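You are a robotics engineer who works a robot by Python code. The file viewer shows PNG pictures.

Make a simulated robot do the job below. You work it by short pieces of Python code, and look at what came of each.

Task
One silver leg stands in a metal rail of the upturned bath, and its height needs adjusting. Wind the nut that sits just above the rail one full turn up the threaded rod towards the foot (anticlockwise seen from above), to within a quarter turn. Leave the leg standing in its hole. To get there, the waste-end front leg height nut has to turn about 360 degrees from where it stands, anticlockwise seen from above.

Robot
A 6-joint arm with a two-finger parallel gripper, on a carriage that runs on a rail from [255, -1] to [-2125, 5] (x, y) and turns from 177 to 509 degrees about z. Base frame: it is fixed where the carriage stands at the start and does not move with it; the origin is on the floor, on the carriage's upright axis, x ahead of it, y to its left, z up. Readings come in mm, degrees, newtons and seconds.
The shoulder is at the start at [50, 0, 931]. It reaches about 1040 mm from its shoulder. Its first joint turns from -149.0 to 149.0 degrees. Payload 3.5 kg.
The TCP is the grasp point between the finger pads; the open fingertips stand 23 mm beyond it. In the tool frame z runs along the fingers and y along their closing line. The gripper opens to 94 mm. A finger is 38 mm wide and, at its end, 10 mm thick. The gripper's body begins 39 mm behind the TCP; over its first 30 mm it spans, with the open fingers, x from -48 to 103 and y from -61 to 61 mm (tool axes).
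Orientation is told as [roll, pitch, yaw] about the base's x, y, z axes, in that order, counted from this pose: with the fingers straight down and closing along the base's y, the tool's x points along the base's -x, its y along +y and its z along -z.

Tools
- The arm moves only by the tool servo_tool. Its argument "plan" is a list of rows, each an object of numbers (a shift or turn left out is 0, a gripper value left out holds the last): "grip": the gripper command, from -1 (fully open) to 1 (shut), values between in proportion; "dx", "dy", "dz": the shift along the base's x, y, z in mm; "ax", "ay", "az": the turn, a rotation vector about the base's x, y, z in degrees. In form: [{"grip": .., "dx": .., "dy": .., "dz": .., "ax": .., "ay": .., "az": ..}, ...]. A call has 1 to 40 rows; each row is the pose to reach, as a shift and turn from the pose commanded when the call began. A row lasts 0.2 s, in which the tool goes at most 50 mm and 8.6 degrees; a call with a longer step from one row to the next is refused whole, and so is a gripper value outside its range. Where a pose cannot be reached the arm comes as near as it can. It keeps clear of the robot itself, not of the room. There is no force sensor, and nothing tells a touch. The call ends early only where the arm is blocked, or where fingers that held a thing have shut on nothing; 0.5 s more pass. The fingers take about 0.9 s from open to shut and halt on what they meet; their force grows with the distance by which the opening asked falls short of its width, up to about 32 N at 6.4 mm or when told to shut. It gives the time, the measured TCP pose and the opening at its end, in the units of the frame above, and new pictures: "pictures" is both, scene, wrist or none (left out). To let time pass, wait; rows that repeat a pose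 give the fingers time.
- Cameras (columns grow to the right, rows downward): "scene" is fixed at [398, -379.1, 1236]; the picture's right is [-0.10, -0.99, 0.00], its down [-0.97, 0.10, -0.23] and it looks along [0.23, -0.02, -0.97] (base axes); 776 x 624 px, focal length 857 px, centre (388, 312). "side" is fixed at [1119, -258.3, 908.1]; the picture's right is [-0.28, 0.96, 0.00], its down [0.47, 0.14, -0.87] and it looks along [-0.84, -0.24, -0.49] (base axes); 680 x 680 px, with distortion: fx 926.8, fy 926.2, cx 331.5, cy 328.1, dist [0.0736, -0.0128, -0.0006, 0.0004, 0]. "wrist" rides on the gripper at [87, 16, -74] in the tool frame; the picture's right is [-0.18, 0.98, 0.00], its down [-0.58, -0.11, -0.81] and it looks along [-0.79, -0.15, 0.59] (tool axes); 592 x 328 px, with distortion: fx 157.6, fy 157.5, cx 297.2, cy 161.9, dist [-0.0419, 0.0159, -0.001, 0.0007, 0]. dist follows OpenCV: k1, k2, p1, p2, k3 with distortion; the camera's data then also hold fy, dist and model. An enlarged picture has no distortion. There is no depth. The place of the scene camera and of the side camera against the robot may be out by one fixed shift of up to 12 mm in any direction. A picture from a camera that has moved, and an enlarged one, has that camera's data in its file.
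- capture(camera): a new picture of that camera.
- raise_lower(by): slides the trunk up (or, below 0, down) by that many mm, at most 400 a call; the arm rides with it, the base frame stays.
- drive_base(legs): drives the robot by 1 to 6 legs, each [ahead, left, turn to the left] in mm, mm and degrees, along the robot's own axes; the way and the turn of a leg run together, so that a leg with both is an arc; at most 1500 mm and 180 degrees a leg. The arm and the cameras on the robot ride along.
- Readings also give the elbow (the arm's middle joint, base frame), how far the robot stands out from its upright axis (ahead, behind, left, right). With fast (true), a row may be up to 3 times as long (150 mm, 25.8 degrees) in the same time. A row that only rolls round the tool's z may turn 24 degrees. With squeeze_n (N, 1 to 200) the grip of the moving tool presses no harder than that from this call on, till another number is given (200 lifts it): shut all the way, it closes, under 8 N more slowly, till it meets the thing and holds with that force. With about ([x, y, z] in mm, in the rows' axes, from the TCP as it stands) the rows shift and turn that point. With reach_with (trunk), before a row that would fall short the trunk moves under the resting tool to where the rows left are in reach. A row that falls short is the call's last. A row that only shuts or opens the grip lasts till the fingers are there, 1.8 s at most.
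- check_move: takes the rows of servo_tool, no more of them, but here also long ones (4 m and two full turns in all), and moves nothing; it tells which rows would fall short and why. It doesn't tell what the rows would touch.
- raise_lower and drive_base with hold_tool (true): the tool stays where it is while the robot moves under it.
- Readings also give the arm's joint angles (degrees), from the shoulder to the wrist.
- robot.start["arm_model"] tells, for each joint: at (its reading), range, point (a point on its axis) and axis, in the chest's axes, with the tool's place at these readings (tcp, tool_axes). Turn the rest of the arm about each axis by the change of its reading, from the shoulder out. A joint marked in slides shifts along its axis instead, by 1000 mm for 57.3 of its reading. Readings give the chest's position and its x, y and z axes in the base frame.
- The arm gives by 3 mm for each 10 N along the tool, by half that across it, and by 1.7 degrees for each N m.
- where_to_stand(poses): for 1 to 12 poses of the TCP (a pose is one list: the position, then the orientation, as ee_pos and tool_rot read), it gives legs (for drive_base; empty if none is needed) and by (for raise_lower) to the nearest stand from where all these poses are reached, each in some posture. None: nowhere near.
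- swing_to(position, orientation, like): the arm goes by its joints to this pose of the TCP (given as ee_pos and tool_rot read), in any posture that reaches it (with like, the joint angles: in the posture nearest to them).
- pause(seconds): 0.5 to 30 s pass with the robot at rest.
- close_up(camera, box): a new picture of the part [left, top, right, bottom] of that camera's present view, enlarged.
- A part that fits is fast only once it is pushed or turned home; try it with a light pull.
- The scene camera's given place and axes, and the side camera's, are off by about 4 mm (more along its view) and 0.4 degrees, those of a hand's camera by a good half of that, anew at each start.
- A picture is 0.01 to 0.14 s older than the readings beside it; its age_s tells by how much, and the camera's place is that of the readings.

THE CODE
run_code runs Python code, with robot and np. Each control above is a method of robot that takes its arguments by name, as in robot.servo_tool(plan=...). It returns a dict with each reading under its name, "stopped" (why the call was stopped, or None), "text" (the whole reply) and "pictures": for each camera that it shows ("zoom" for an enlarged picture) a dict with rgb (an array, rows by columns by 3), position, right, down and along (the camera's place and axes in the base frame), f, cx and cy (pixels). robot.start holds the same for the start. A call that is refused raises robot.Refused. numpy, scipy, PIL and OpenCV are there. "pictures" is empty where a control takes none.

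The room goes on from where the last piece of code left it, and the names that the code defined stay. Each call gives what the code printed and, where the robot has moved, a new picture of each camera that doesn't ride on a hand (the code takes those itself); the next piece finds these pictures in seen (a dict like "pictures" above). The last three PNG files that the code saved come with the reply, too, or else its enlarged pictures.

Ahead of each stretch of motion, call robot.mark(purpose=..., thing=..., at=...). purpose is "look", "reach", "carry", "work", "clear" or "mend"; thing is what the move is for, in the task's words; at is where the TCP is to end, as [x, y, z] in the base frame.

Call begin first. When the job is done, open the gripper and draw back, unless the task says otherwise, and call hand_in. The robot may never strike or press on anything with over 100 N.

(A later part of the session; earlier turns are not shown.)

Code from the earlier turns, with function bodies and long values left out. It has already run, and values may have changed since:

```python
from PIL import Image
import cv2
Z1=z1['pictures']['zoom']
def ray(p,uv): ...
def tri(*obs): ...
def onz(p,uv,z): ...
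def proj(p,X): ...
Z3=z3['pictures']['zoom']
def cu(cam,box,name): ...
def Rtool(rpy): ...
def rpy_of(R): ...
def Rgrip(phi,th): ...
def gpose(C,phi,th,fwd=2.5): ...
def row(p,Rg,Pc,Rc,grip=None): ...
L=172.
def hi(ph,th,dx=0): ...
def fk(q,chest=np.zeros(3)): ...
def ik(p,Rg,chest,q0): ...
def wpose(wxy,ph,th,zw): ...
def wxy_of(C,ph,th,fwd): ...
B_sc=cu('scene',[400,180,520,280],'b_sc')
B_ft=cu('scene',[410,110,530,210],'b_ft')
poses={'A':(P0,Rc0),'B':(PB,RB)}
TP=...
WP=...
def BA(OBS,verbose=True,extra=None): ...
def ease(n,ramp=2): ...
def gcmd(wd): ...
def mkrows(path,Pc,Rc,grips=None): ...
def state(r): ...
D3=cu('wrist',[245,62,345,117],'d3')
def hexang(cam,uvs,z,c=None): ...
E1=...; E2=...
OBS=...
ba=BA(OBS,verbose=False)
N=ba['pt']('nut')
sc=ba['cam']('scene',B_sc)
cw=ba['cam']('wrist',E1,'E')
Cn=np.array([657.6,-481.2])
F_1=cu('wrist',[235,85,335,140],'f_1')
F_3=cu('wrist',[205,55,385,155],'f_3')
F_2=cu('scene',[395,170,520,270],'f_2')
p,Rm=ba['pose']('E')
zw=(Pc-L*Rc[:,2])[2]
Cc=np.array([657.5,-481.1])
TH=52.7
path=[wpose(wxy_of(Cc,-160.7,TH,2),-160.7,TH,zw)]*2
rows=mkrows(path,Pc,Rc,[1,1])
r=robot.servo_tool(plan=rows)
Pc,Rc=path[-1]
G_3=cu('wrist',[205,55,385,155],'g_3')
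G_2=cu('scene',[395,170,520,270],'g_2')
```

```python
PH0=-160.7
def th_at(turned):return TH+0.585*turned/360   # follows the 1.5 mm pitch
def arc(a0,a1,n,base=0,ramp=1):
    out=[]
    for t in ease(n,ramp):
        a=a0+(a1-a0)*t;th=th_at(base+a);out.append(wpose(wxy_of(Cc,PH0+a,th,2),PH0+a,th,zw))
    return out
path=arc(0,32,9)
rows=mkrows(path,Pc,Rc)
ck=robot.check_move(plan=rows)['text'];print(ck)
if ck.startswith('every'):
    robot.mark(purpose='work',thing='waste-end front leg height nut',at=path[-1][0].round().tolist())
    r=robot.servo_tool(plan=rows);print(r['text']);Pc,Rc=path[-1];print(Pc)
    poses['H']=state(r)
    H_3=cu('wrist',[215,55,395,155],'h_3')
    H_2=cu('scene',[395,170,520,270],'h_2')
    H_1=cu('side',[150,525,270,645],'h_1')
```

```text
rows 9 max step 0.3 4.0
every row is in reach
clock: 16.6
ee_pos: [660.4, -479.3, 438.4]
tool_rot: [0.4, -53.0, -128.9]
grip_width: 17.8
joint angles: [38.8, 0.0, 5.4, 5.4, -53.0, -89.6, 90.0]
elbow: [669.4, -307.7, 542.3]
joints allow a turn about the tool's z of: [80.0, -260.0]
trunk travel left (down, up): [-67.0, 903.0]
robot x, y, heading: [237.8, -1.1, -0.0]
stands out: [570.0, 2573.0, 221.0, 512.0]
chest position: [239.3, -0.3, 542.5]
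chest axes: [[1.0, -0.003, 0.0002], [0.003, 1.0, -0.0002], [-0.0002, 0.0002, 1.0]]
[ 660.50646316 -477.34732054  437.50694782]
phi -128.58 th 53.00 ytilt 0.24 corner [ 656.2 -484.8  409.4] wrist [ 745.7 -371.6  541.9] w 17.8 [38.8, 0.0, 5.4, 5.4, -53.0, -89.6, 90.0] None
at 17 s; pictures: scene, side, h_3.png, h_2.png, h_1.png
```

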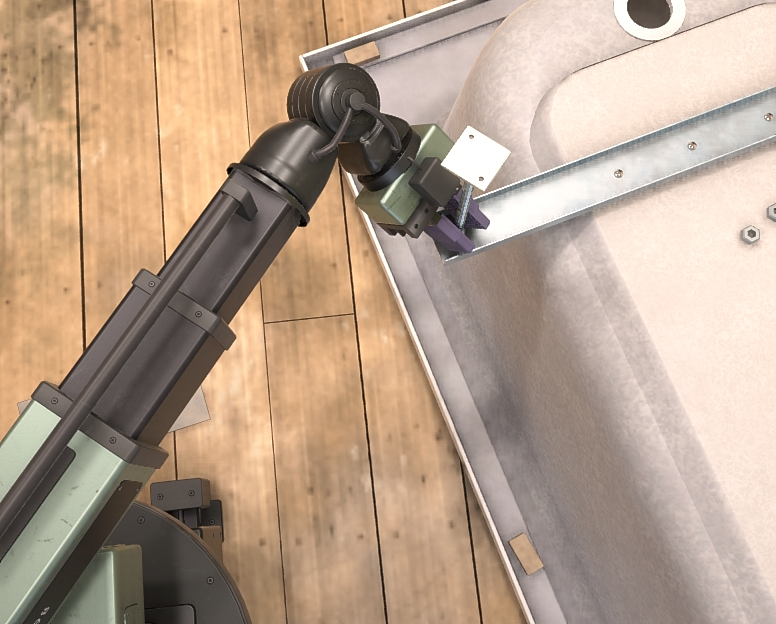

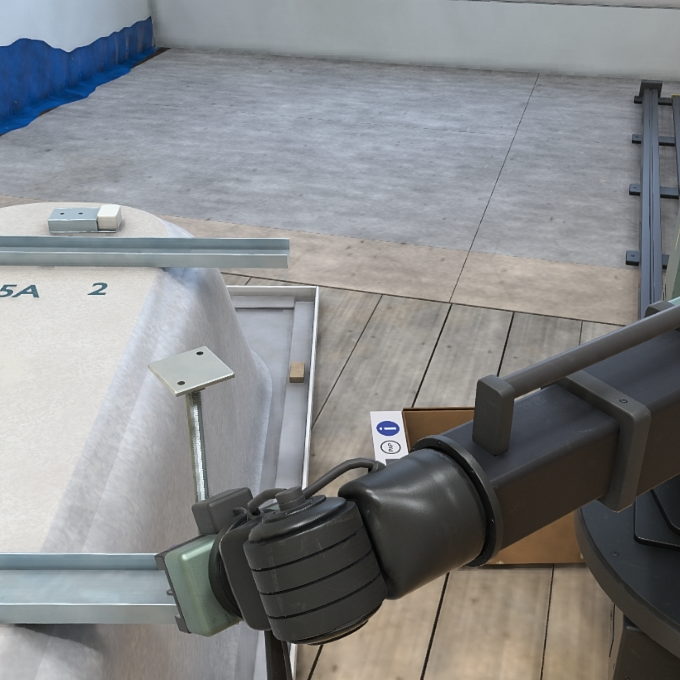

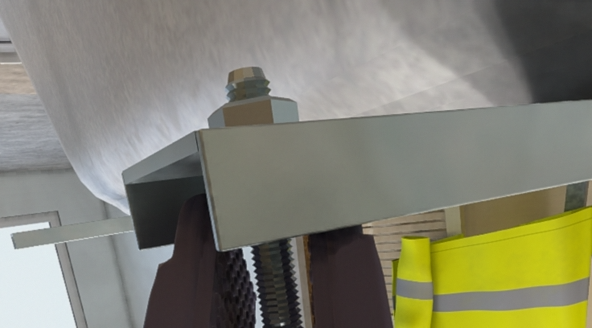

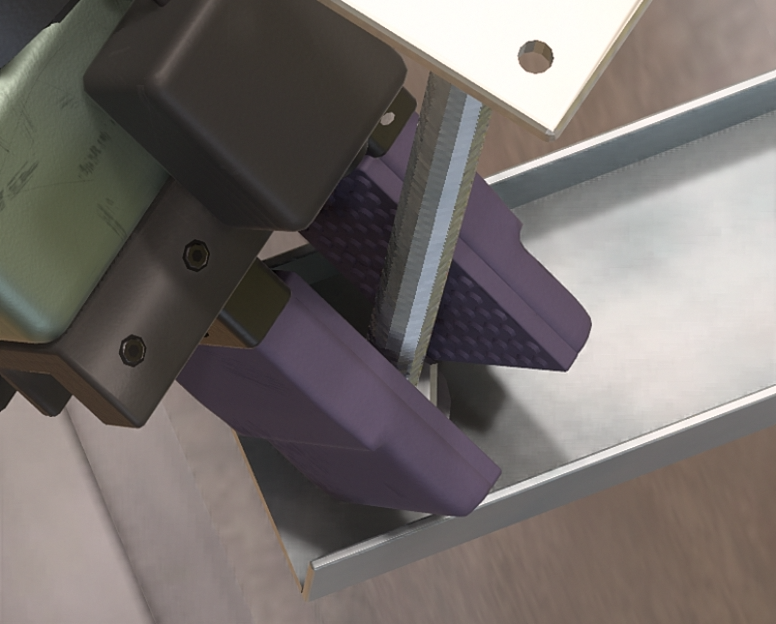

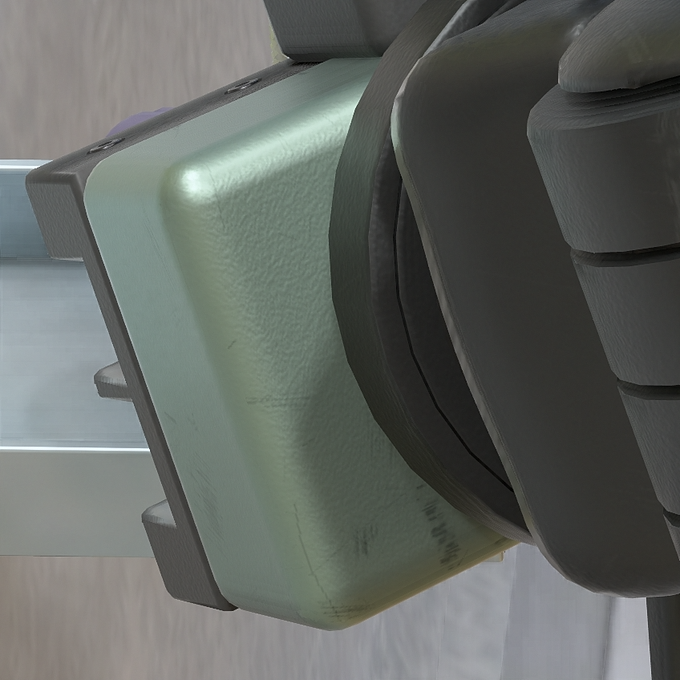

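```python
hw3=17.8/2+.7
TP.update({'Lp3':([19,-hw3,23],.4),'Lm3':([-19,-hw3,23],.4),'Rp3':([19,hw3,23],.4),'Rm3':([-19,hw3,23],.4)})
WP['tip']=[657.6,-481.2,386]
OBS+=[('wrist',F_1,(127,286),'f_top','F'),('wrist',F_1,(83,90),'f_bot','F'),('scene',F_2,(387,510),'Lm2','F'),('scene',F_2,(553,431),'Rm2','F'),('wrist',F_3,(280,67),'tip','F'),
('wrist',G_3,(168,258),'f_top','G'),('wrist',G_3,(144,152),'f_bot','G'),('scene',G_2,(416,502),'Lm3','G'),('scene',G_2,(526,451),'Rm3','G'),('wrist',G_3,(279,68),'tip','G'),
('wrist',H_3,(219,250.5),'f_top','H'),('wrist',H_3,(201,129),'f_bot','H'),('wrist',H_3,(139,248.5),'n_top','H'),('wrist',H_3,(122,172),'n_bot','H'),('scene',H_2,(502,470),'Lm3','H'),('scene',H_2,(567,372),'Rm3','H'),('wrist',H_3,(245,68.5),'tip','H')]
ba=BA(OBS,verbose=False)
for n in ('nut','tip','n_top','f_top','n_bot','f_bot'):print(n,ba['pt'](n).round(2))
for n in 'EFGH':
    p,Rm=ba['pose'](n);c=p+Rm@[19,0,23];d=c-ba['pt']('tip');f=np.r_[Rm[:2,2],0];f/=np.linalg.norm(f)
    print(n,p.round(2),'corner',c.round(2),'fwd %.2f lat %.2f'%(d@f,d@Rm[:,1]))
H_4=cu('wrist',[245,85,345,140],'h_4')
```

```text
nut [ 657.51 -481.44  414.26]
tip [ 656.99 -481.53  386.22]
n_top [ 627.06 -464.88  420.31]
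f_top [ 675.28 -451.82  420.31]
n_bot [ 627.04 -464.85  401.65]
f_bot [ 676.1  -451.66  401.65]
E [ 662.38 -479.47  460.62] corner [ 655.92 -481.83  431.59] fwd 1.11 lat -0.02
F [ 661.88 -479.54  438.98] corner [ 655.41 -481.9   409.95] fwd 1.62 lat -0.15
G [ 660.94 -480.01  438.62] corner [ 654.52 -482.33  409.58] fwd 2.60 lat -0.02
H [ 659.77 -477.96  438.64] corner [ 655.53 -483.45  409.63] fwd 2.41 lat 0.15
at 17 s; pictures: h_4.png
```

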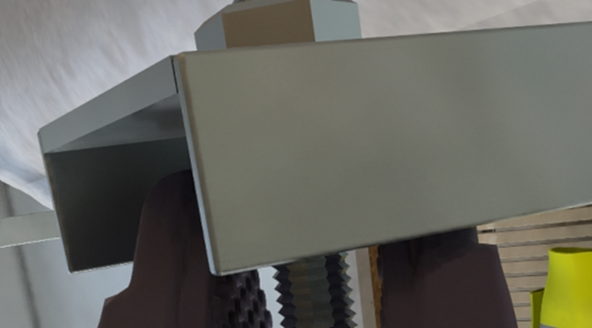

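```python
Cc=np.array([657.6,-481.0])
path=arc(32,180,33)
rows=mkrows(path,Pc,Rc)
ck=robot.check_move(plan=rows)['text'];print(ck)
if ck.startswith('every'):
    robot.mark(purpose='work',thing='waste-end front leg height nut',at=path[-1][0].round().tolist())
    r=robot.servo_tool(plan=rows);print(r['text']);Pc,Rc=path[-1];print(Pc)
    poses['I']=state(r)
    I_3=cu('wrist',[215,55,395,155],'i_3')
    I_2=cu('scene',[395,170,520,270],'i_2')
    I_1=cu('side',[160,540,270,650],'i_1')
```

```text
rows 33 max step 0.4 4.6
every row is in reach
clock: 23.5
ee_pos: [652.3, -482.4, 438.9]
tool_rot: [-0.5, -53.4, 19.9]
grip_width: 17.8
joint angles: [65.9, 0.0, 5.1, 5.1, 53.5, -86.3, -87.6]
elbow: [481.4, -436.1, 540.4]
joints allow a turn about the tool's z of: [260.0, -80.0]
trunk travel left (down, up): [-67.0, 903.0]
robot x, y, heading: [237.8, -1.1, -0.0]
stands out: [450.0, 2573.0, 221.0, 580.0]
chest position: [239.3, 0.1, 541.8]
chest axes: [[1.0, -0.003, 0.0001], [0.003, 1.0, -0.0002], [-0.0001, 0.0002, 1.0]]
[ 652.94674696 -482.62954604  438.08257039]
phi 19.50 th 53.40 ytilt -0.30 corner [ 659.1 -480.2  409.9] wrist [ 522.  -528.   541.4] w 17.8 [65.9, 0.0, 5.1, 5.1, 53.5, -86.3, -87.6] None
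at 24 s; pictures: scene, side, i_3.png, i_2.png, i_1.png
```

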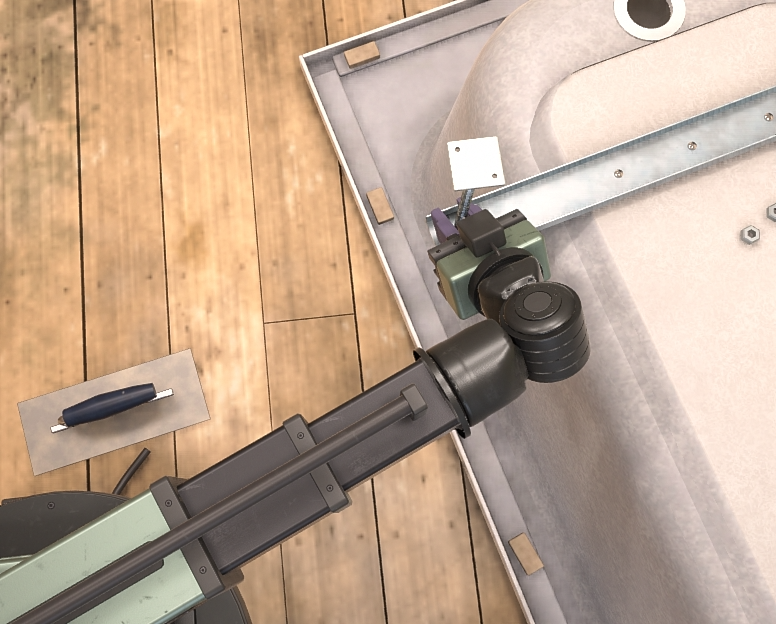

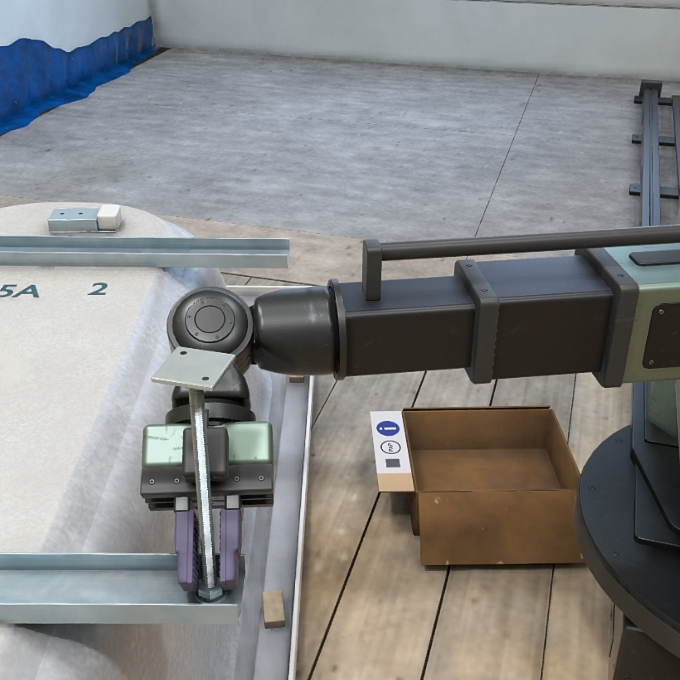

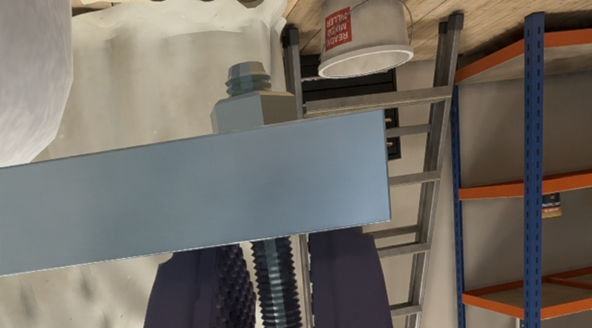

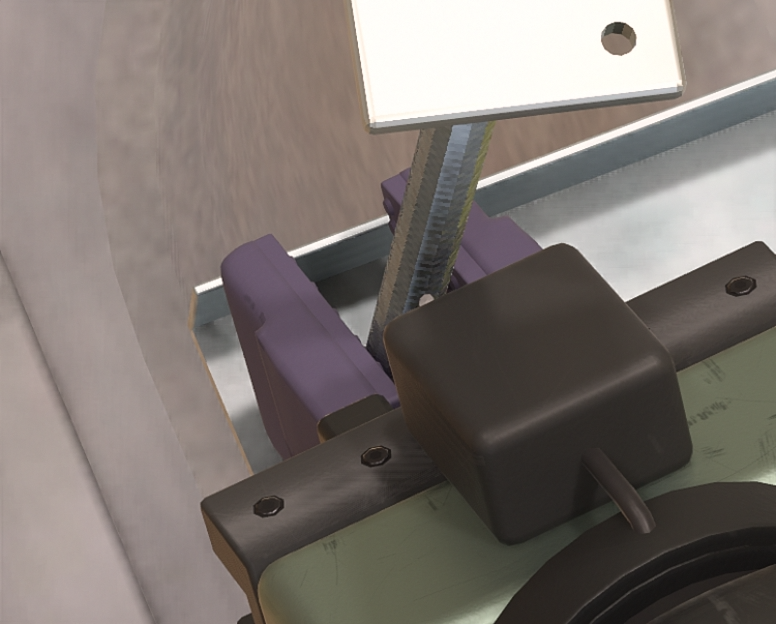

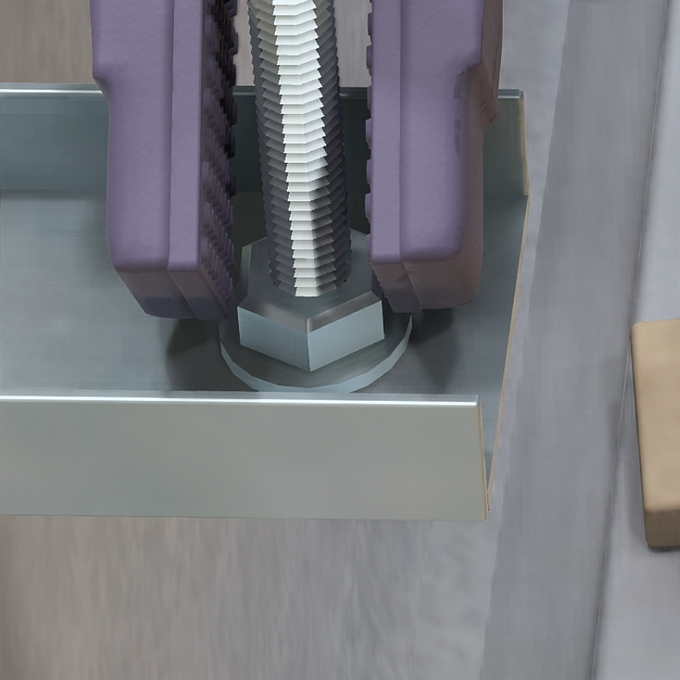

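```python
I_4=cu('side',[135,315,250,430],'i_4')
I_5=cu('scene',[410,110,530,210],'i_5')
I_6=cu('wrist',[245,65,345,120],'i_6')
```

```text
at 24 s; pictures: i_4.png, i_5.png, i_6.png
```

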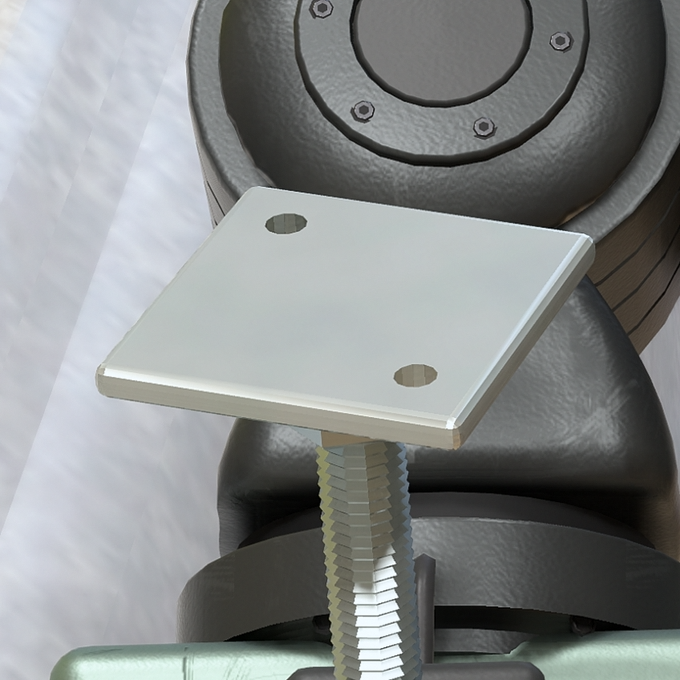

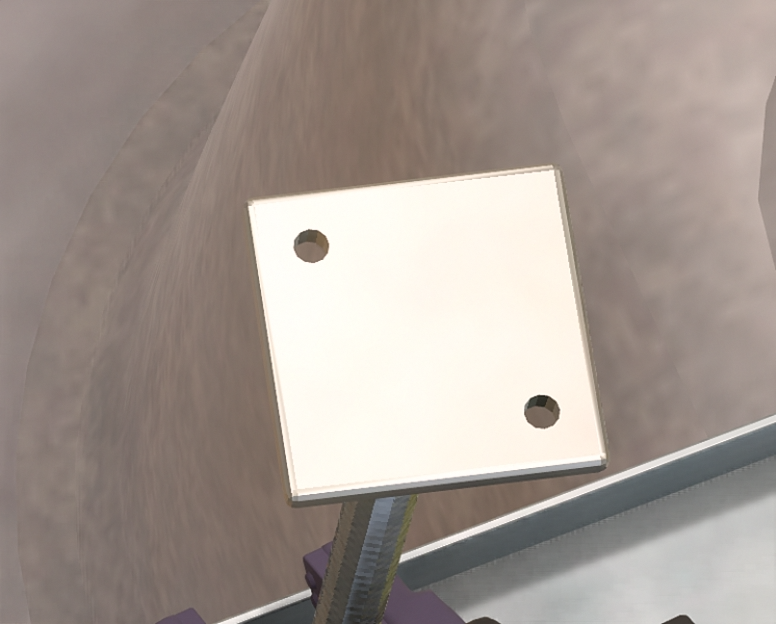

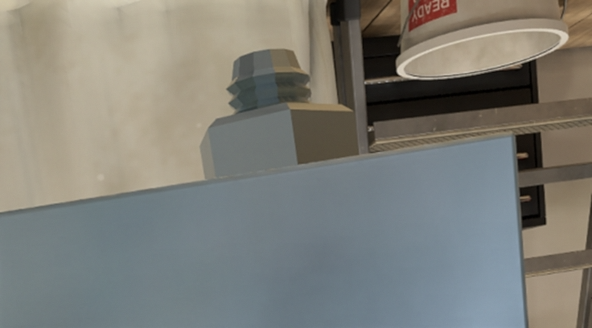

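```python
def foot(side,a1,a2,scene,b1,b2):
    cs=ba['cam']('side',side);cc=ba['cam']('scene',scene)
    def t(*obs):
        A=np.zeros((3,3));b=np.zeros(3)
        for p,uv in obs:
            o,d=ray(p,uv);M=np.eye(3)-np.outer(d,d);A+=M;b+=M@o
        return np.linalg.solve(A,b)
    h1=t((cs,a1),(cc,b1));h2=t((cs,a2),(cc,b2));d=h1-h2
    print('centre',((h1+h2)/2).round(2),'yaw %.1f'%np.degrees(np.arctan2(d[1],d[0])),'dz %.2f'%d[2])
foot(Z3,(272,402),(382.5,226),B_ft,(395.5,167.5),(458,429.5))
foot(I_4,(415.5,376),(286,223.5),I_5,(311,246),(541.5,411))
OBS+=[('wrist',I_3,(391,221),'n_top','I'),('wrist',I_3,(385,109),'n_bot','I'),('wrist',I_6,(515,134),'n_bot','I'),('scene',I_2,(271,234),'Rm3','I'),('scene',I_2,(381,182),'Lm3','I'),
('side',I_1,(198,268),'Lm3','I'),('side',I_1,(371,260),'Rm3','I'),('side',I_1,(227,319),'Lp3','I'),('side',I_1,(392,312),'Rp3','I')]
ba=BA(OBS,verbose=False)
for n in ('nut','tip','n_top','f_top','n_bot','f_bot'):print(n,ba['pt'](n).round(2))
for n in 'EFGHI':
    p,Rm=ba['pose'](n);c=p+Rm@[19,0,23];d=c-ba['pt']('tip');f=np.r_[Rm[:2,2],0];f/=np.linalg.norm(f)
    print(n,p.round(2),'corner',c.round(2),'fwd %.2f lat %.2f'%(d@f,d@Rm[:,1]))
cw=ba['cam']('wrist',I_6,'I');o,d=ray(cw,(264,53));T=ba['pt']('tip');print('tip now',o+d*((T-o)@d))
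sd=ba['cam']('side',I_1)
for z in (413.3,414,414.7):print(z,hexang(sd,[(238,307),(307,333),(382,301),(243,246)],z))
print(hexang(sd,[(231,317),(300,342),(375,309),(236,255)],413.3))
a=np.hstack([Z1['rgb'][200:420,190:440],I_1['rgb'][200:420,190:440]]);Image.fromarray(a).resize((1500,660),Image.LANCZOS).save('cmp.png')
```

```text
centre [ 657.33 -481.15  602.3 ] yaw 4.8 dz -0.06
centre [ 653.37 -480.54  601.81] yaw 45.9 dz 0.15
nut [ 657.52 -481.42  414.39]
tip [ 656.97 -481.51  386.28]
n_top [ 627.08 -464.88  420.34]
f_top [ 675.28 -451.82  420.38]
n_bot [ 627.05 -464.76  401.68]
f_bot [ 676.08 -451.65  401.72]
E [ 662.44 -479.47  460.61] corner [ 655.97 -481.83  431.58] fwd 1.05 lat 0.02
F [ 661.92 -479.54  438.97] corner [ 655.45 -481.9   409.95] fwd 1.57 lat -0.12
G [ 660.93 -479.99  438.61] corner [ 654.5  -482.31  409.57] fwd 2.59 lat -0.02
H [ 659.74 -477.97  438.62] corner [ 655.5  -483.46  409.6 ] fwd 2.44 lat 0.16
I [ 652.15 -482.39  438.89] corner [ 658.92 -480.16  409.93] fwd 2.29 lat 0.50
tip now [ 656.73204885 -480.94586482  385.79721257]
413.3 [ 655.66 -481.13   19.21    9.85]
414 [ 656.3  -480.82   19.21    9.84]
414.7 [ 656.95 -480.5    19.21    9.83]
[ 657.25 -481.41   19.75    9.83]
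at 24 s; pictures: cmp.png
```

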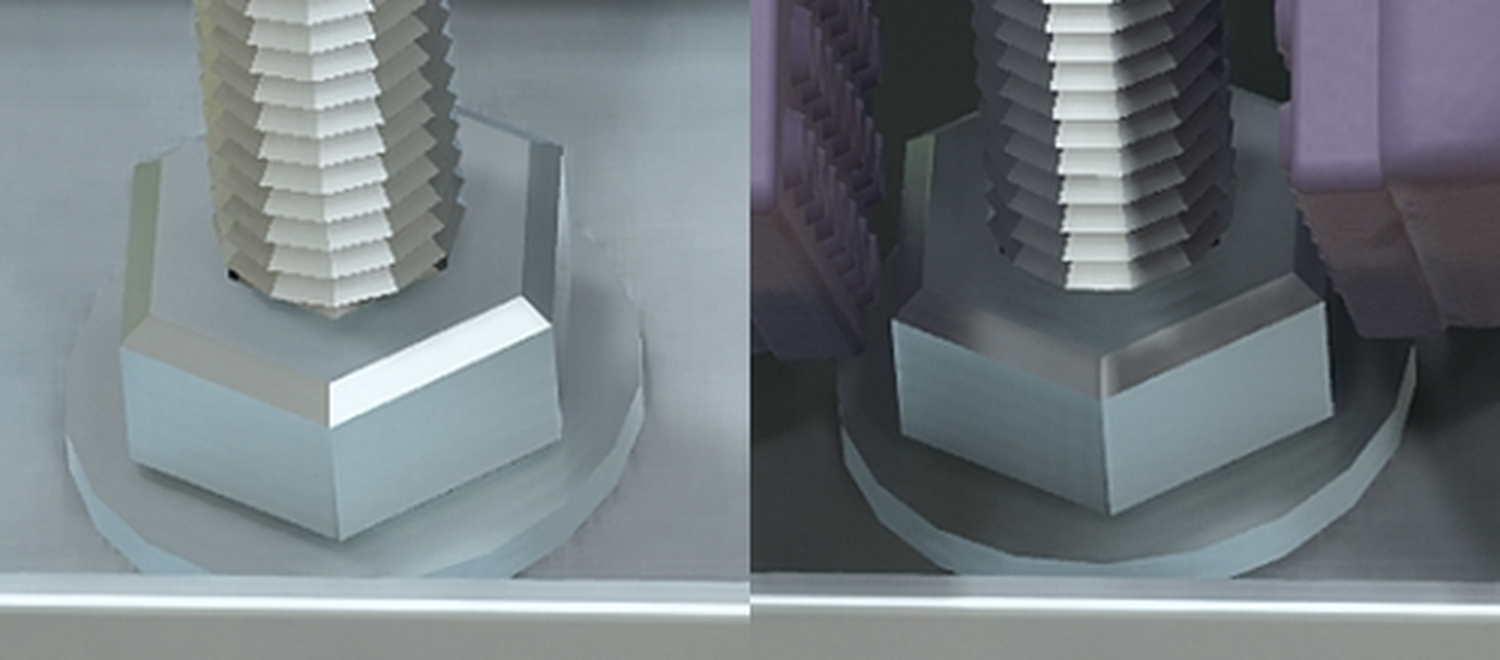

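```python
def enh(a,k=6):
    a=a.astype(float);lo,hi=np.percentile(a,[1,97]);a=np.clip((a-lo)/(hi-lo),0,1)**.8
    return cv2.resize((a*255).astype(np.uint8),None,fx=k,fy=k,interpolation=cv2.INTER_CUBIC)
Image.fromarray(enh(Z1['rgb'][230:400,200:420])).save('c1.png')
Image.fromarray(enh(I_1['rgb'][230:400,200:420])).save('c2.png')
Image.fromarray(np.vstack([np.hstack([enh(G_3['rgb'][55:145,220:350],5),enh(H_3['rgb'][55:145,190:320],5)]),np.hstack([enh(I_3['rgb'][55:145,190:320],5),enh(D3['rgb'][25:115,245:375],5)])])).save('c3.png')
```

```text
at 24 s; pictures: c1.png, c2.png, c3.png
```

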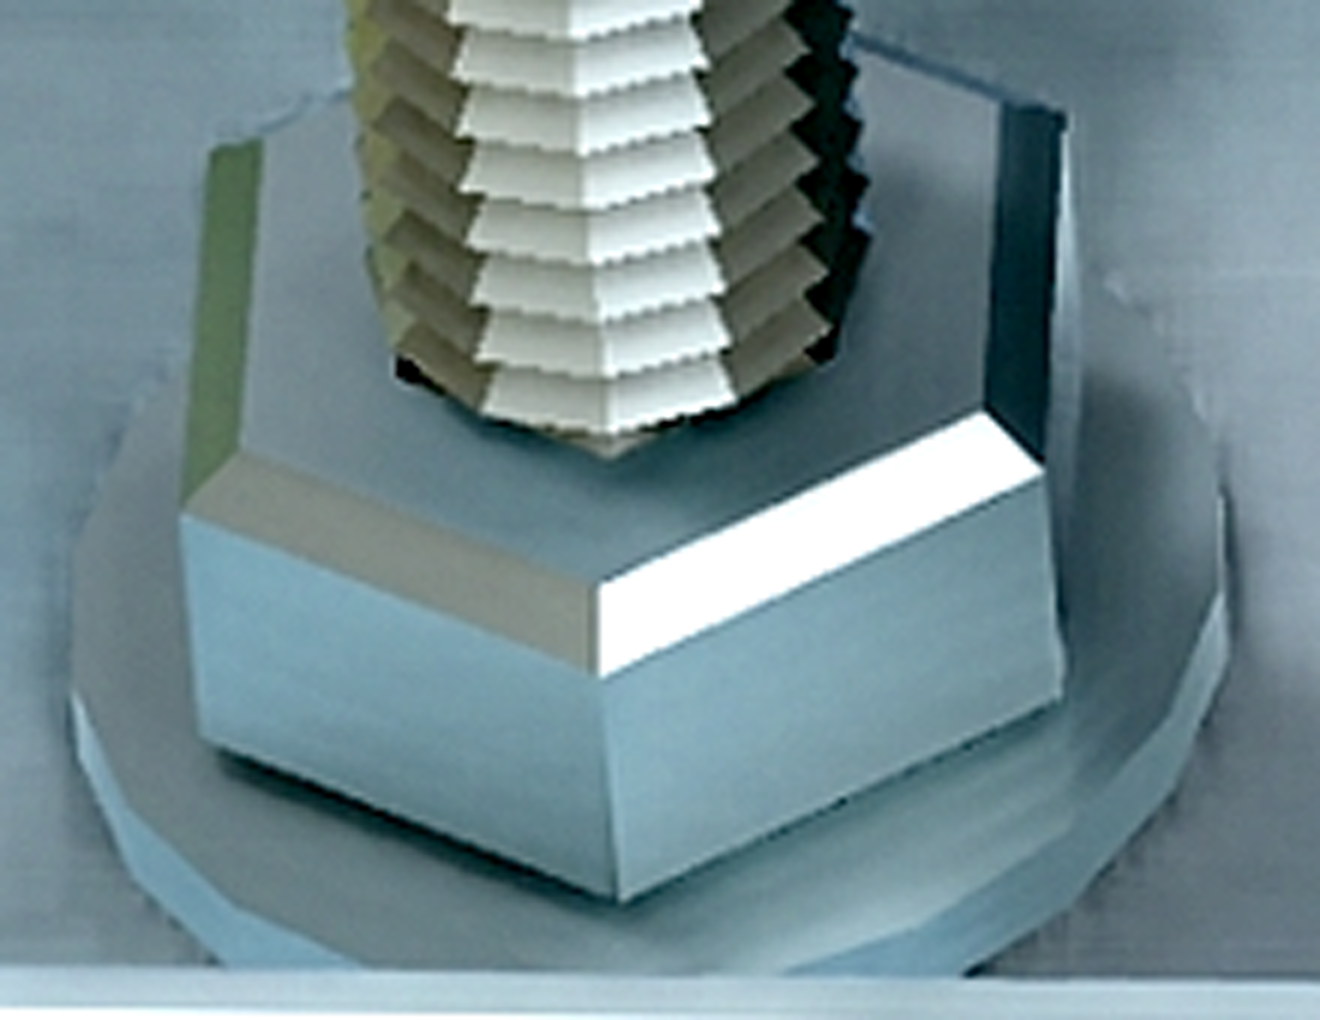

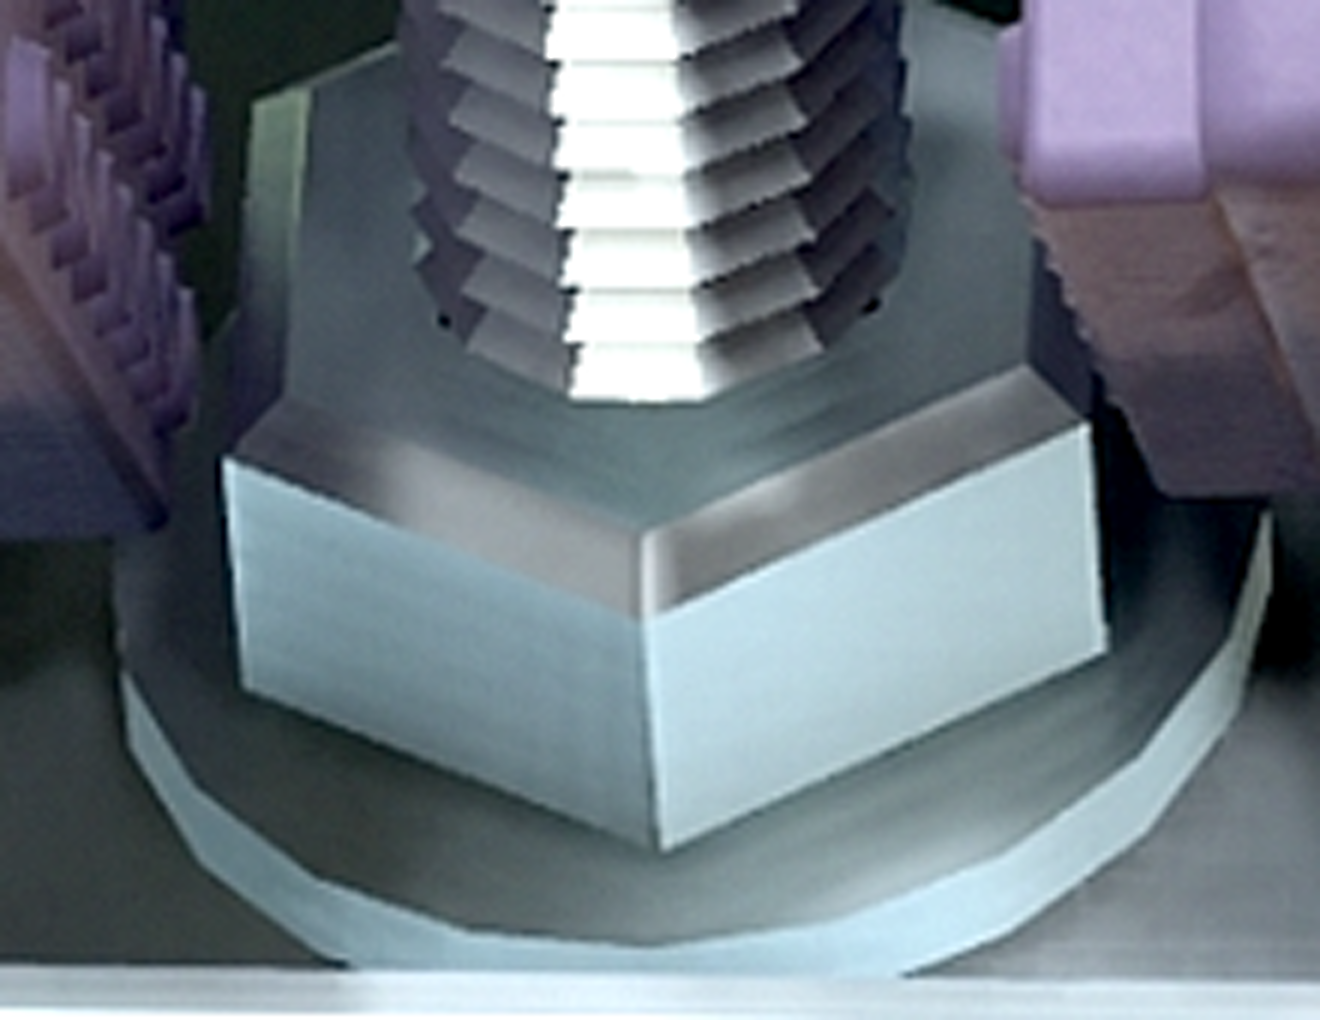

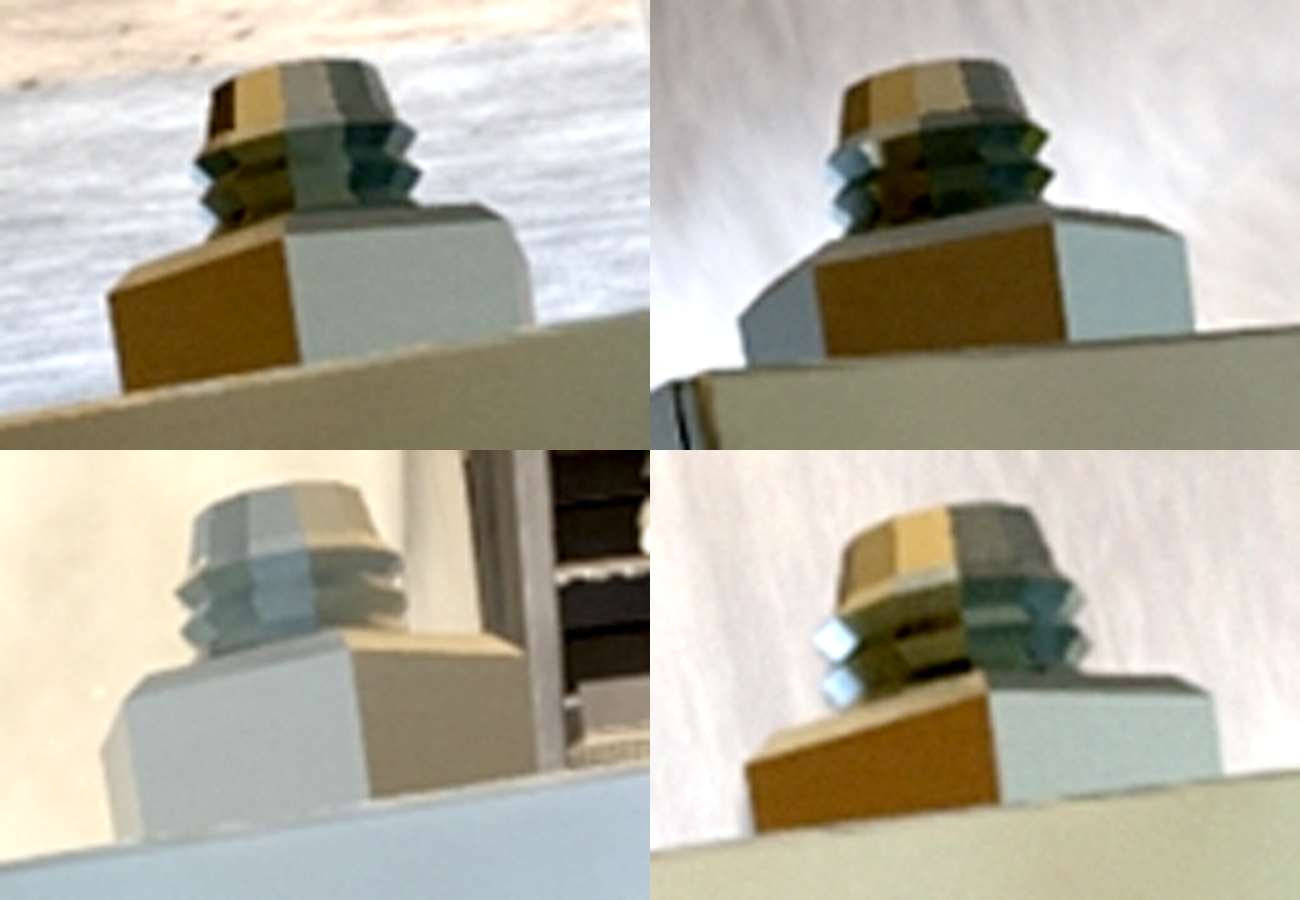

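```python
robot.mark(purpose='clear',thing='waste-end front leg height nut',at=Pc.round().tolist())
r=robot.servo_tool(plan=[{'grip':gcmd(28)}]);print(r['text'])
poses['J']=state(r)
J_3=cu('wrist',[215,55,395,155],'j_3')
J_2=cu('scene',[395,170,520,270],'j_2')
J_6=cu('wrist',[245,65,345,120],'j_6')
J_4=cu('side',[135,315,250,430],'j_4')
J_5=cu('scene',[410,110,530,210],'j_5')
J_1=cu('side',[160,540,270,650],'j_1')
```

```text
clock: 24.3
ee_pos: [651.0, -482.1, 439.0]
tool_rot: [-0.2, -53.1, 19.7]
grip_width: 28.0
joint angles: [65.9, 0.0, 5.1, 5.1, 53.1, -86.4, -87.5]
elbow: [482.7, -438.3, 541.8]
joints allow a turn about the tool's z of: [260.0, -80.0]
trunk travel left (down, up): [-67.0, 903.0]
robot x, y, heading: [237.7, -1.1, -0.0]
stands out: [451.0, 2573.0, 220.0, 580.0]
chest position: [239.3, -0.0, 541.8]
chest axes: [[1.0, -0.0032, 0.0], [0.0032, 1.0, 0.0], [0.0, 0.0, 1.0]]
phi 19.54 th 53.10 ytilt -0.12 corner [ 657.6 -479.8  410. ] wrist [ 521.3 -527.9  542.3] w 28.0 [65.9, 0.0, 5.1, 5.1, 53.1, -86.4, -87.5] None
at 24 s; pictures: scene, side, j_4.png, j_5.png, j_1.png
```

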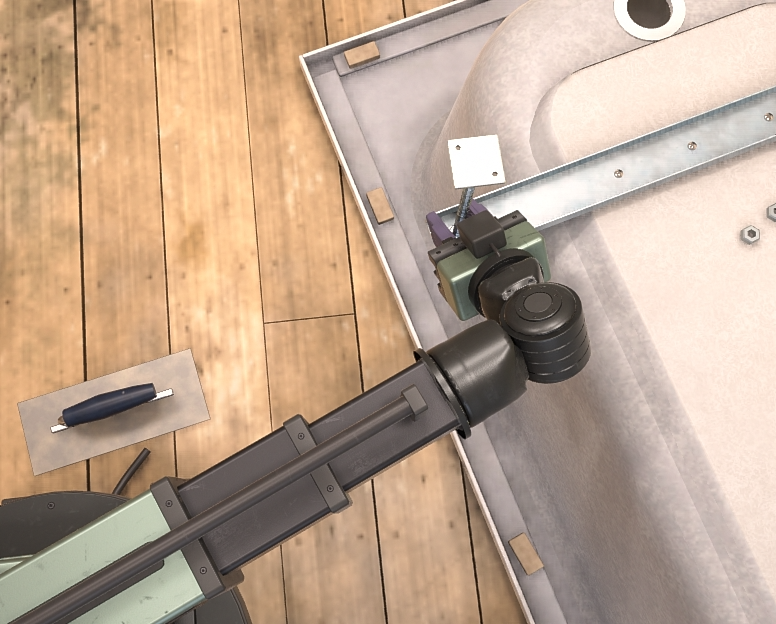

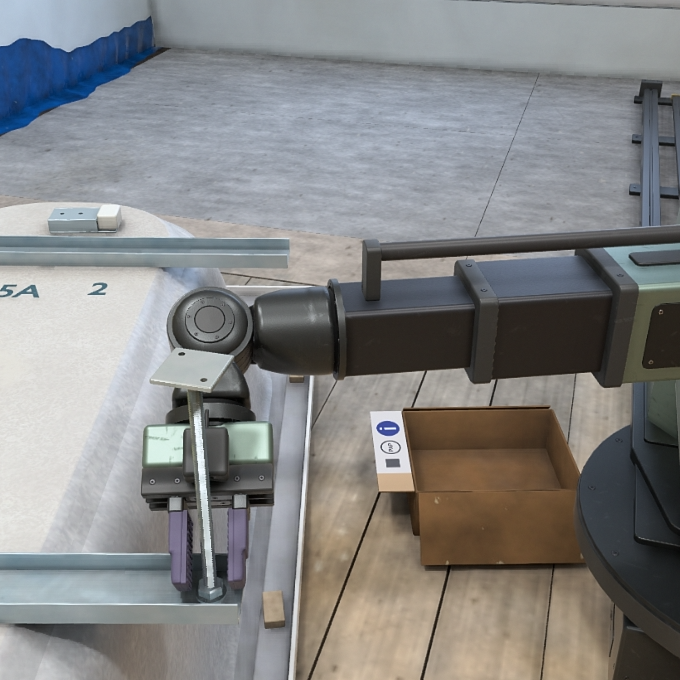

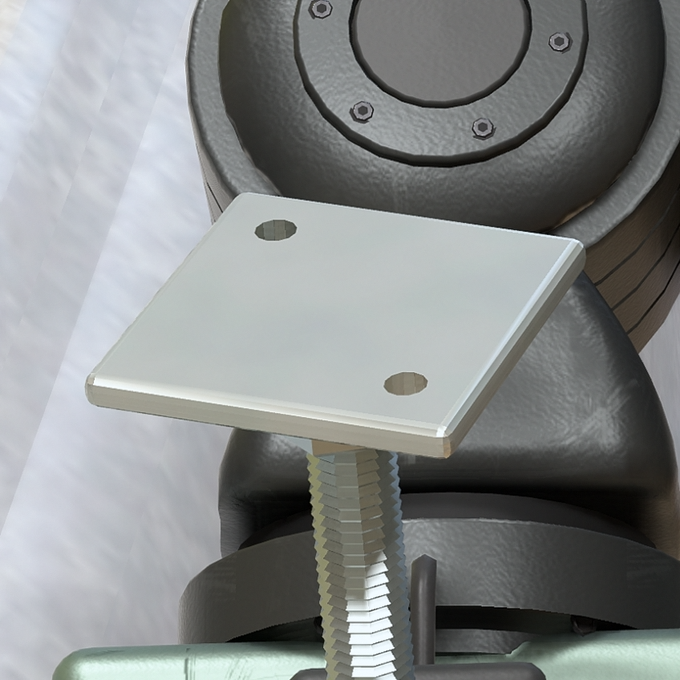

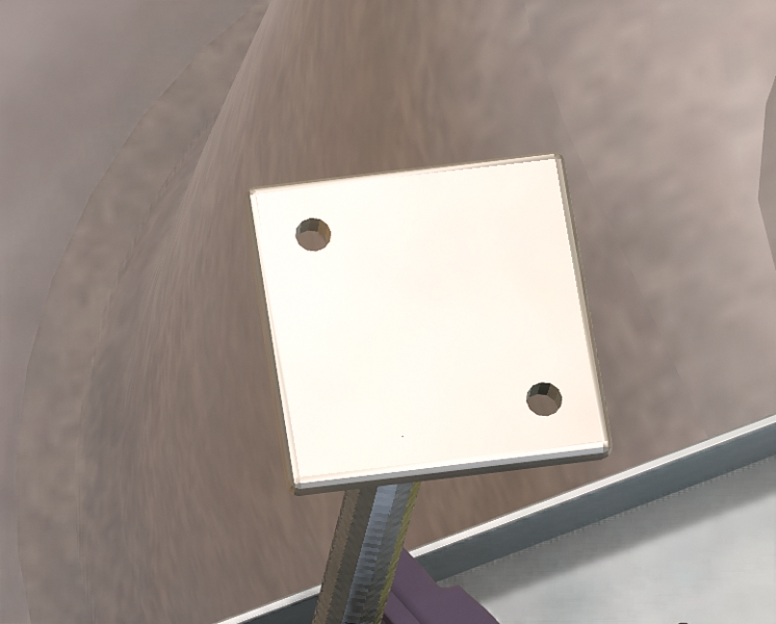

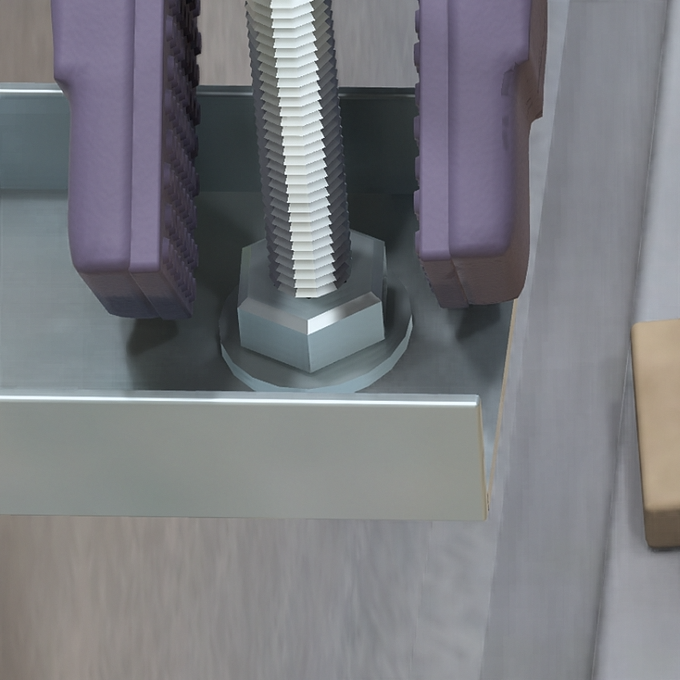

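```python
foot(Z3,(272,402),(382.5,226),B_ft,(395.5,167.5),(458,429.5))
foot(I_4,(415.5,376),(286,223.5),I_5,(311,246),(541.5,411))
foot(J_4,(405.5,383.5),(276,230),J_5,(313,234),(544,399))
sd=ba['cam']('side',J_1)
for z in (413.3,414,414.7):print(z,hexang(sd,[(238,308),(307,334),(382,302),(243,247),(385,241)],z))
Image.fromarray(J_2['rgb']).save('j_2.png')
Image.fromarray(np.vstack([enh(I_6['rgb'],2),enh(J_6['rgb'],2)])).save('j_6.png')
Image.fromarray(np.vstack([enh(I_3['rgb'],2),enh(J_3['rgb'],2)])).save('j_3.png')
```

```text
centre [ 657.4  -481.13  602.4 ] yaw 4.9 dz -0.04
centre [ 653.44 -480.52  601.91] yaw 45.9 dz 0.16
centre [ 655.05 -481.02  601.89] yaw 45.9 dz 0.14
413.3 [ 655.8  -481.09   19.37    9.85]
414 [ 656.45 -480.78   19.37    9.84]
414.7 [ 657.09 -480.46   19.37    9.82]
at 24 s; pictures: j_2.png, j_6.png, j_3.png
```

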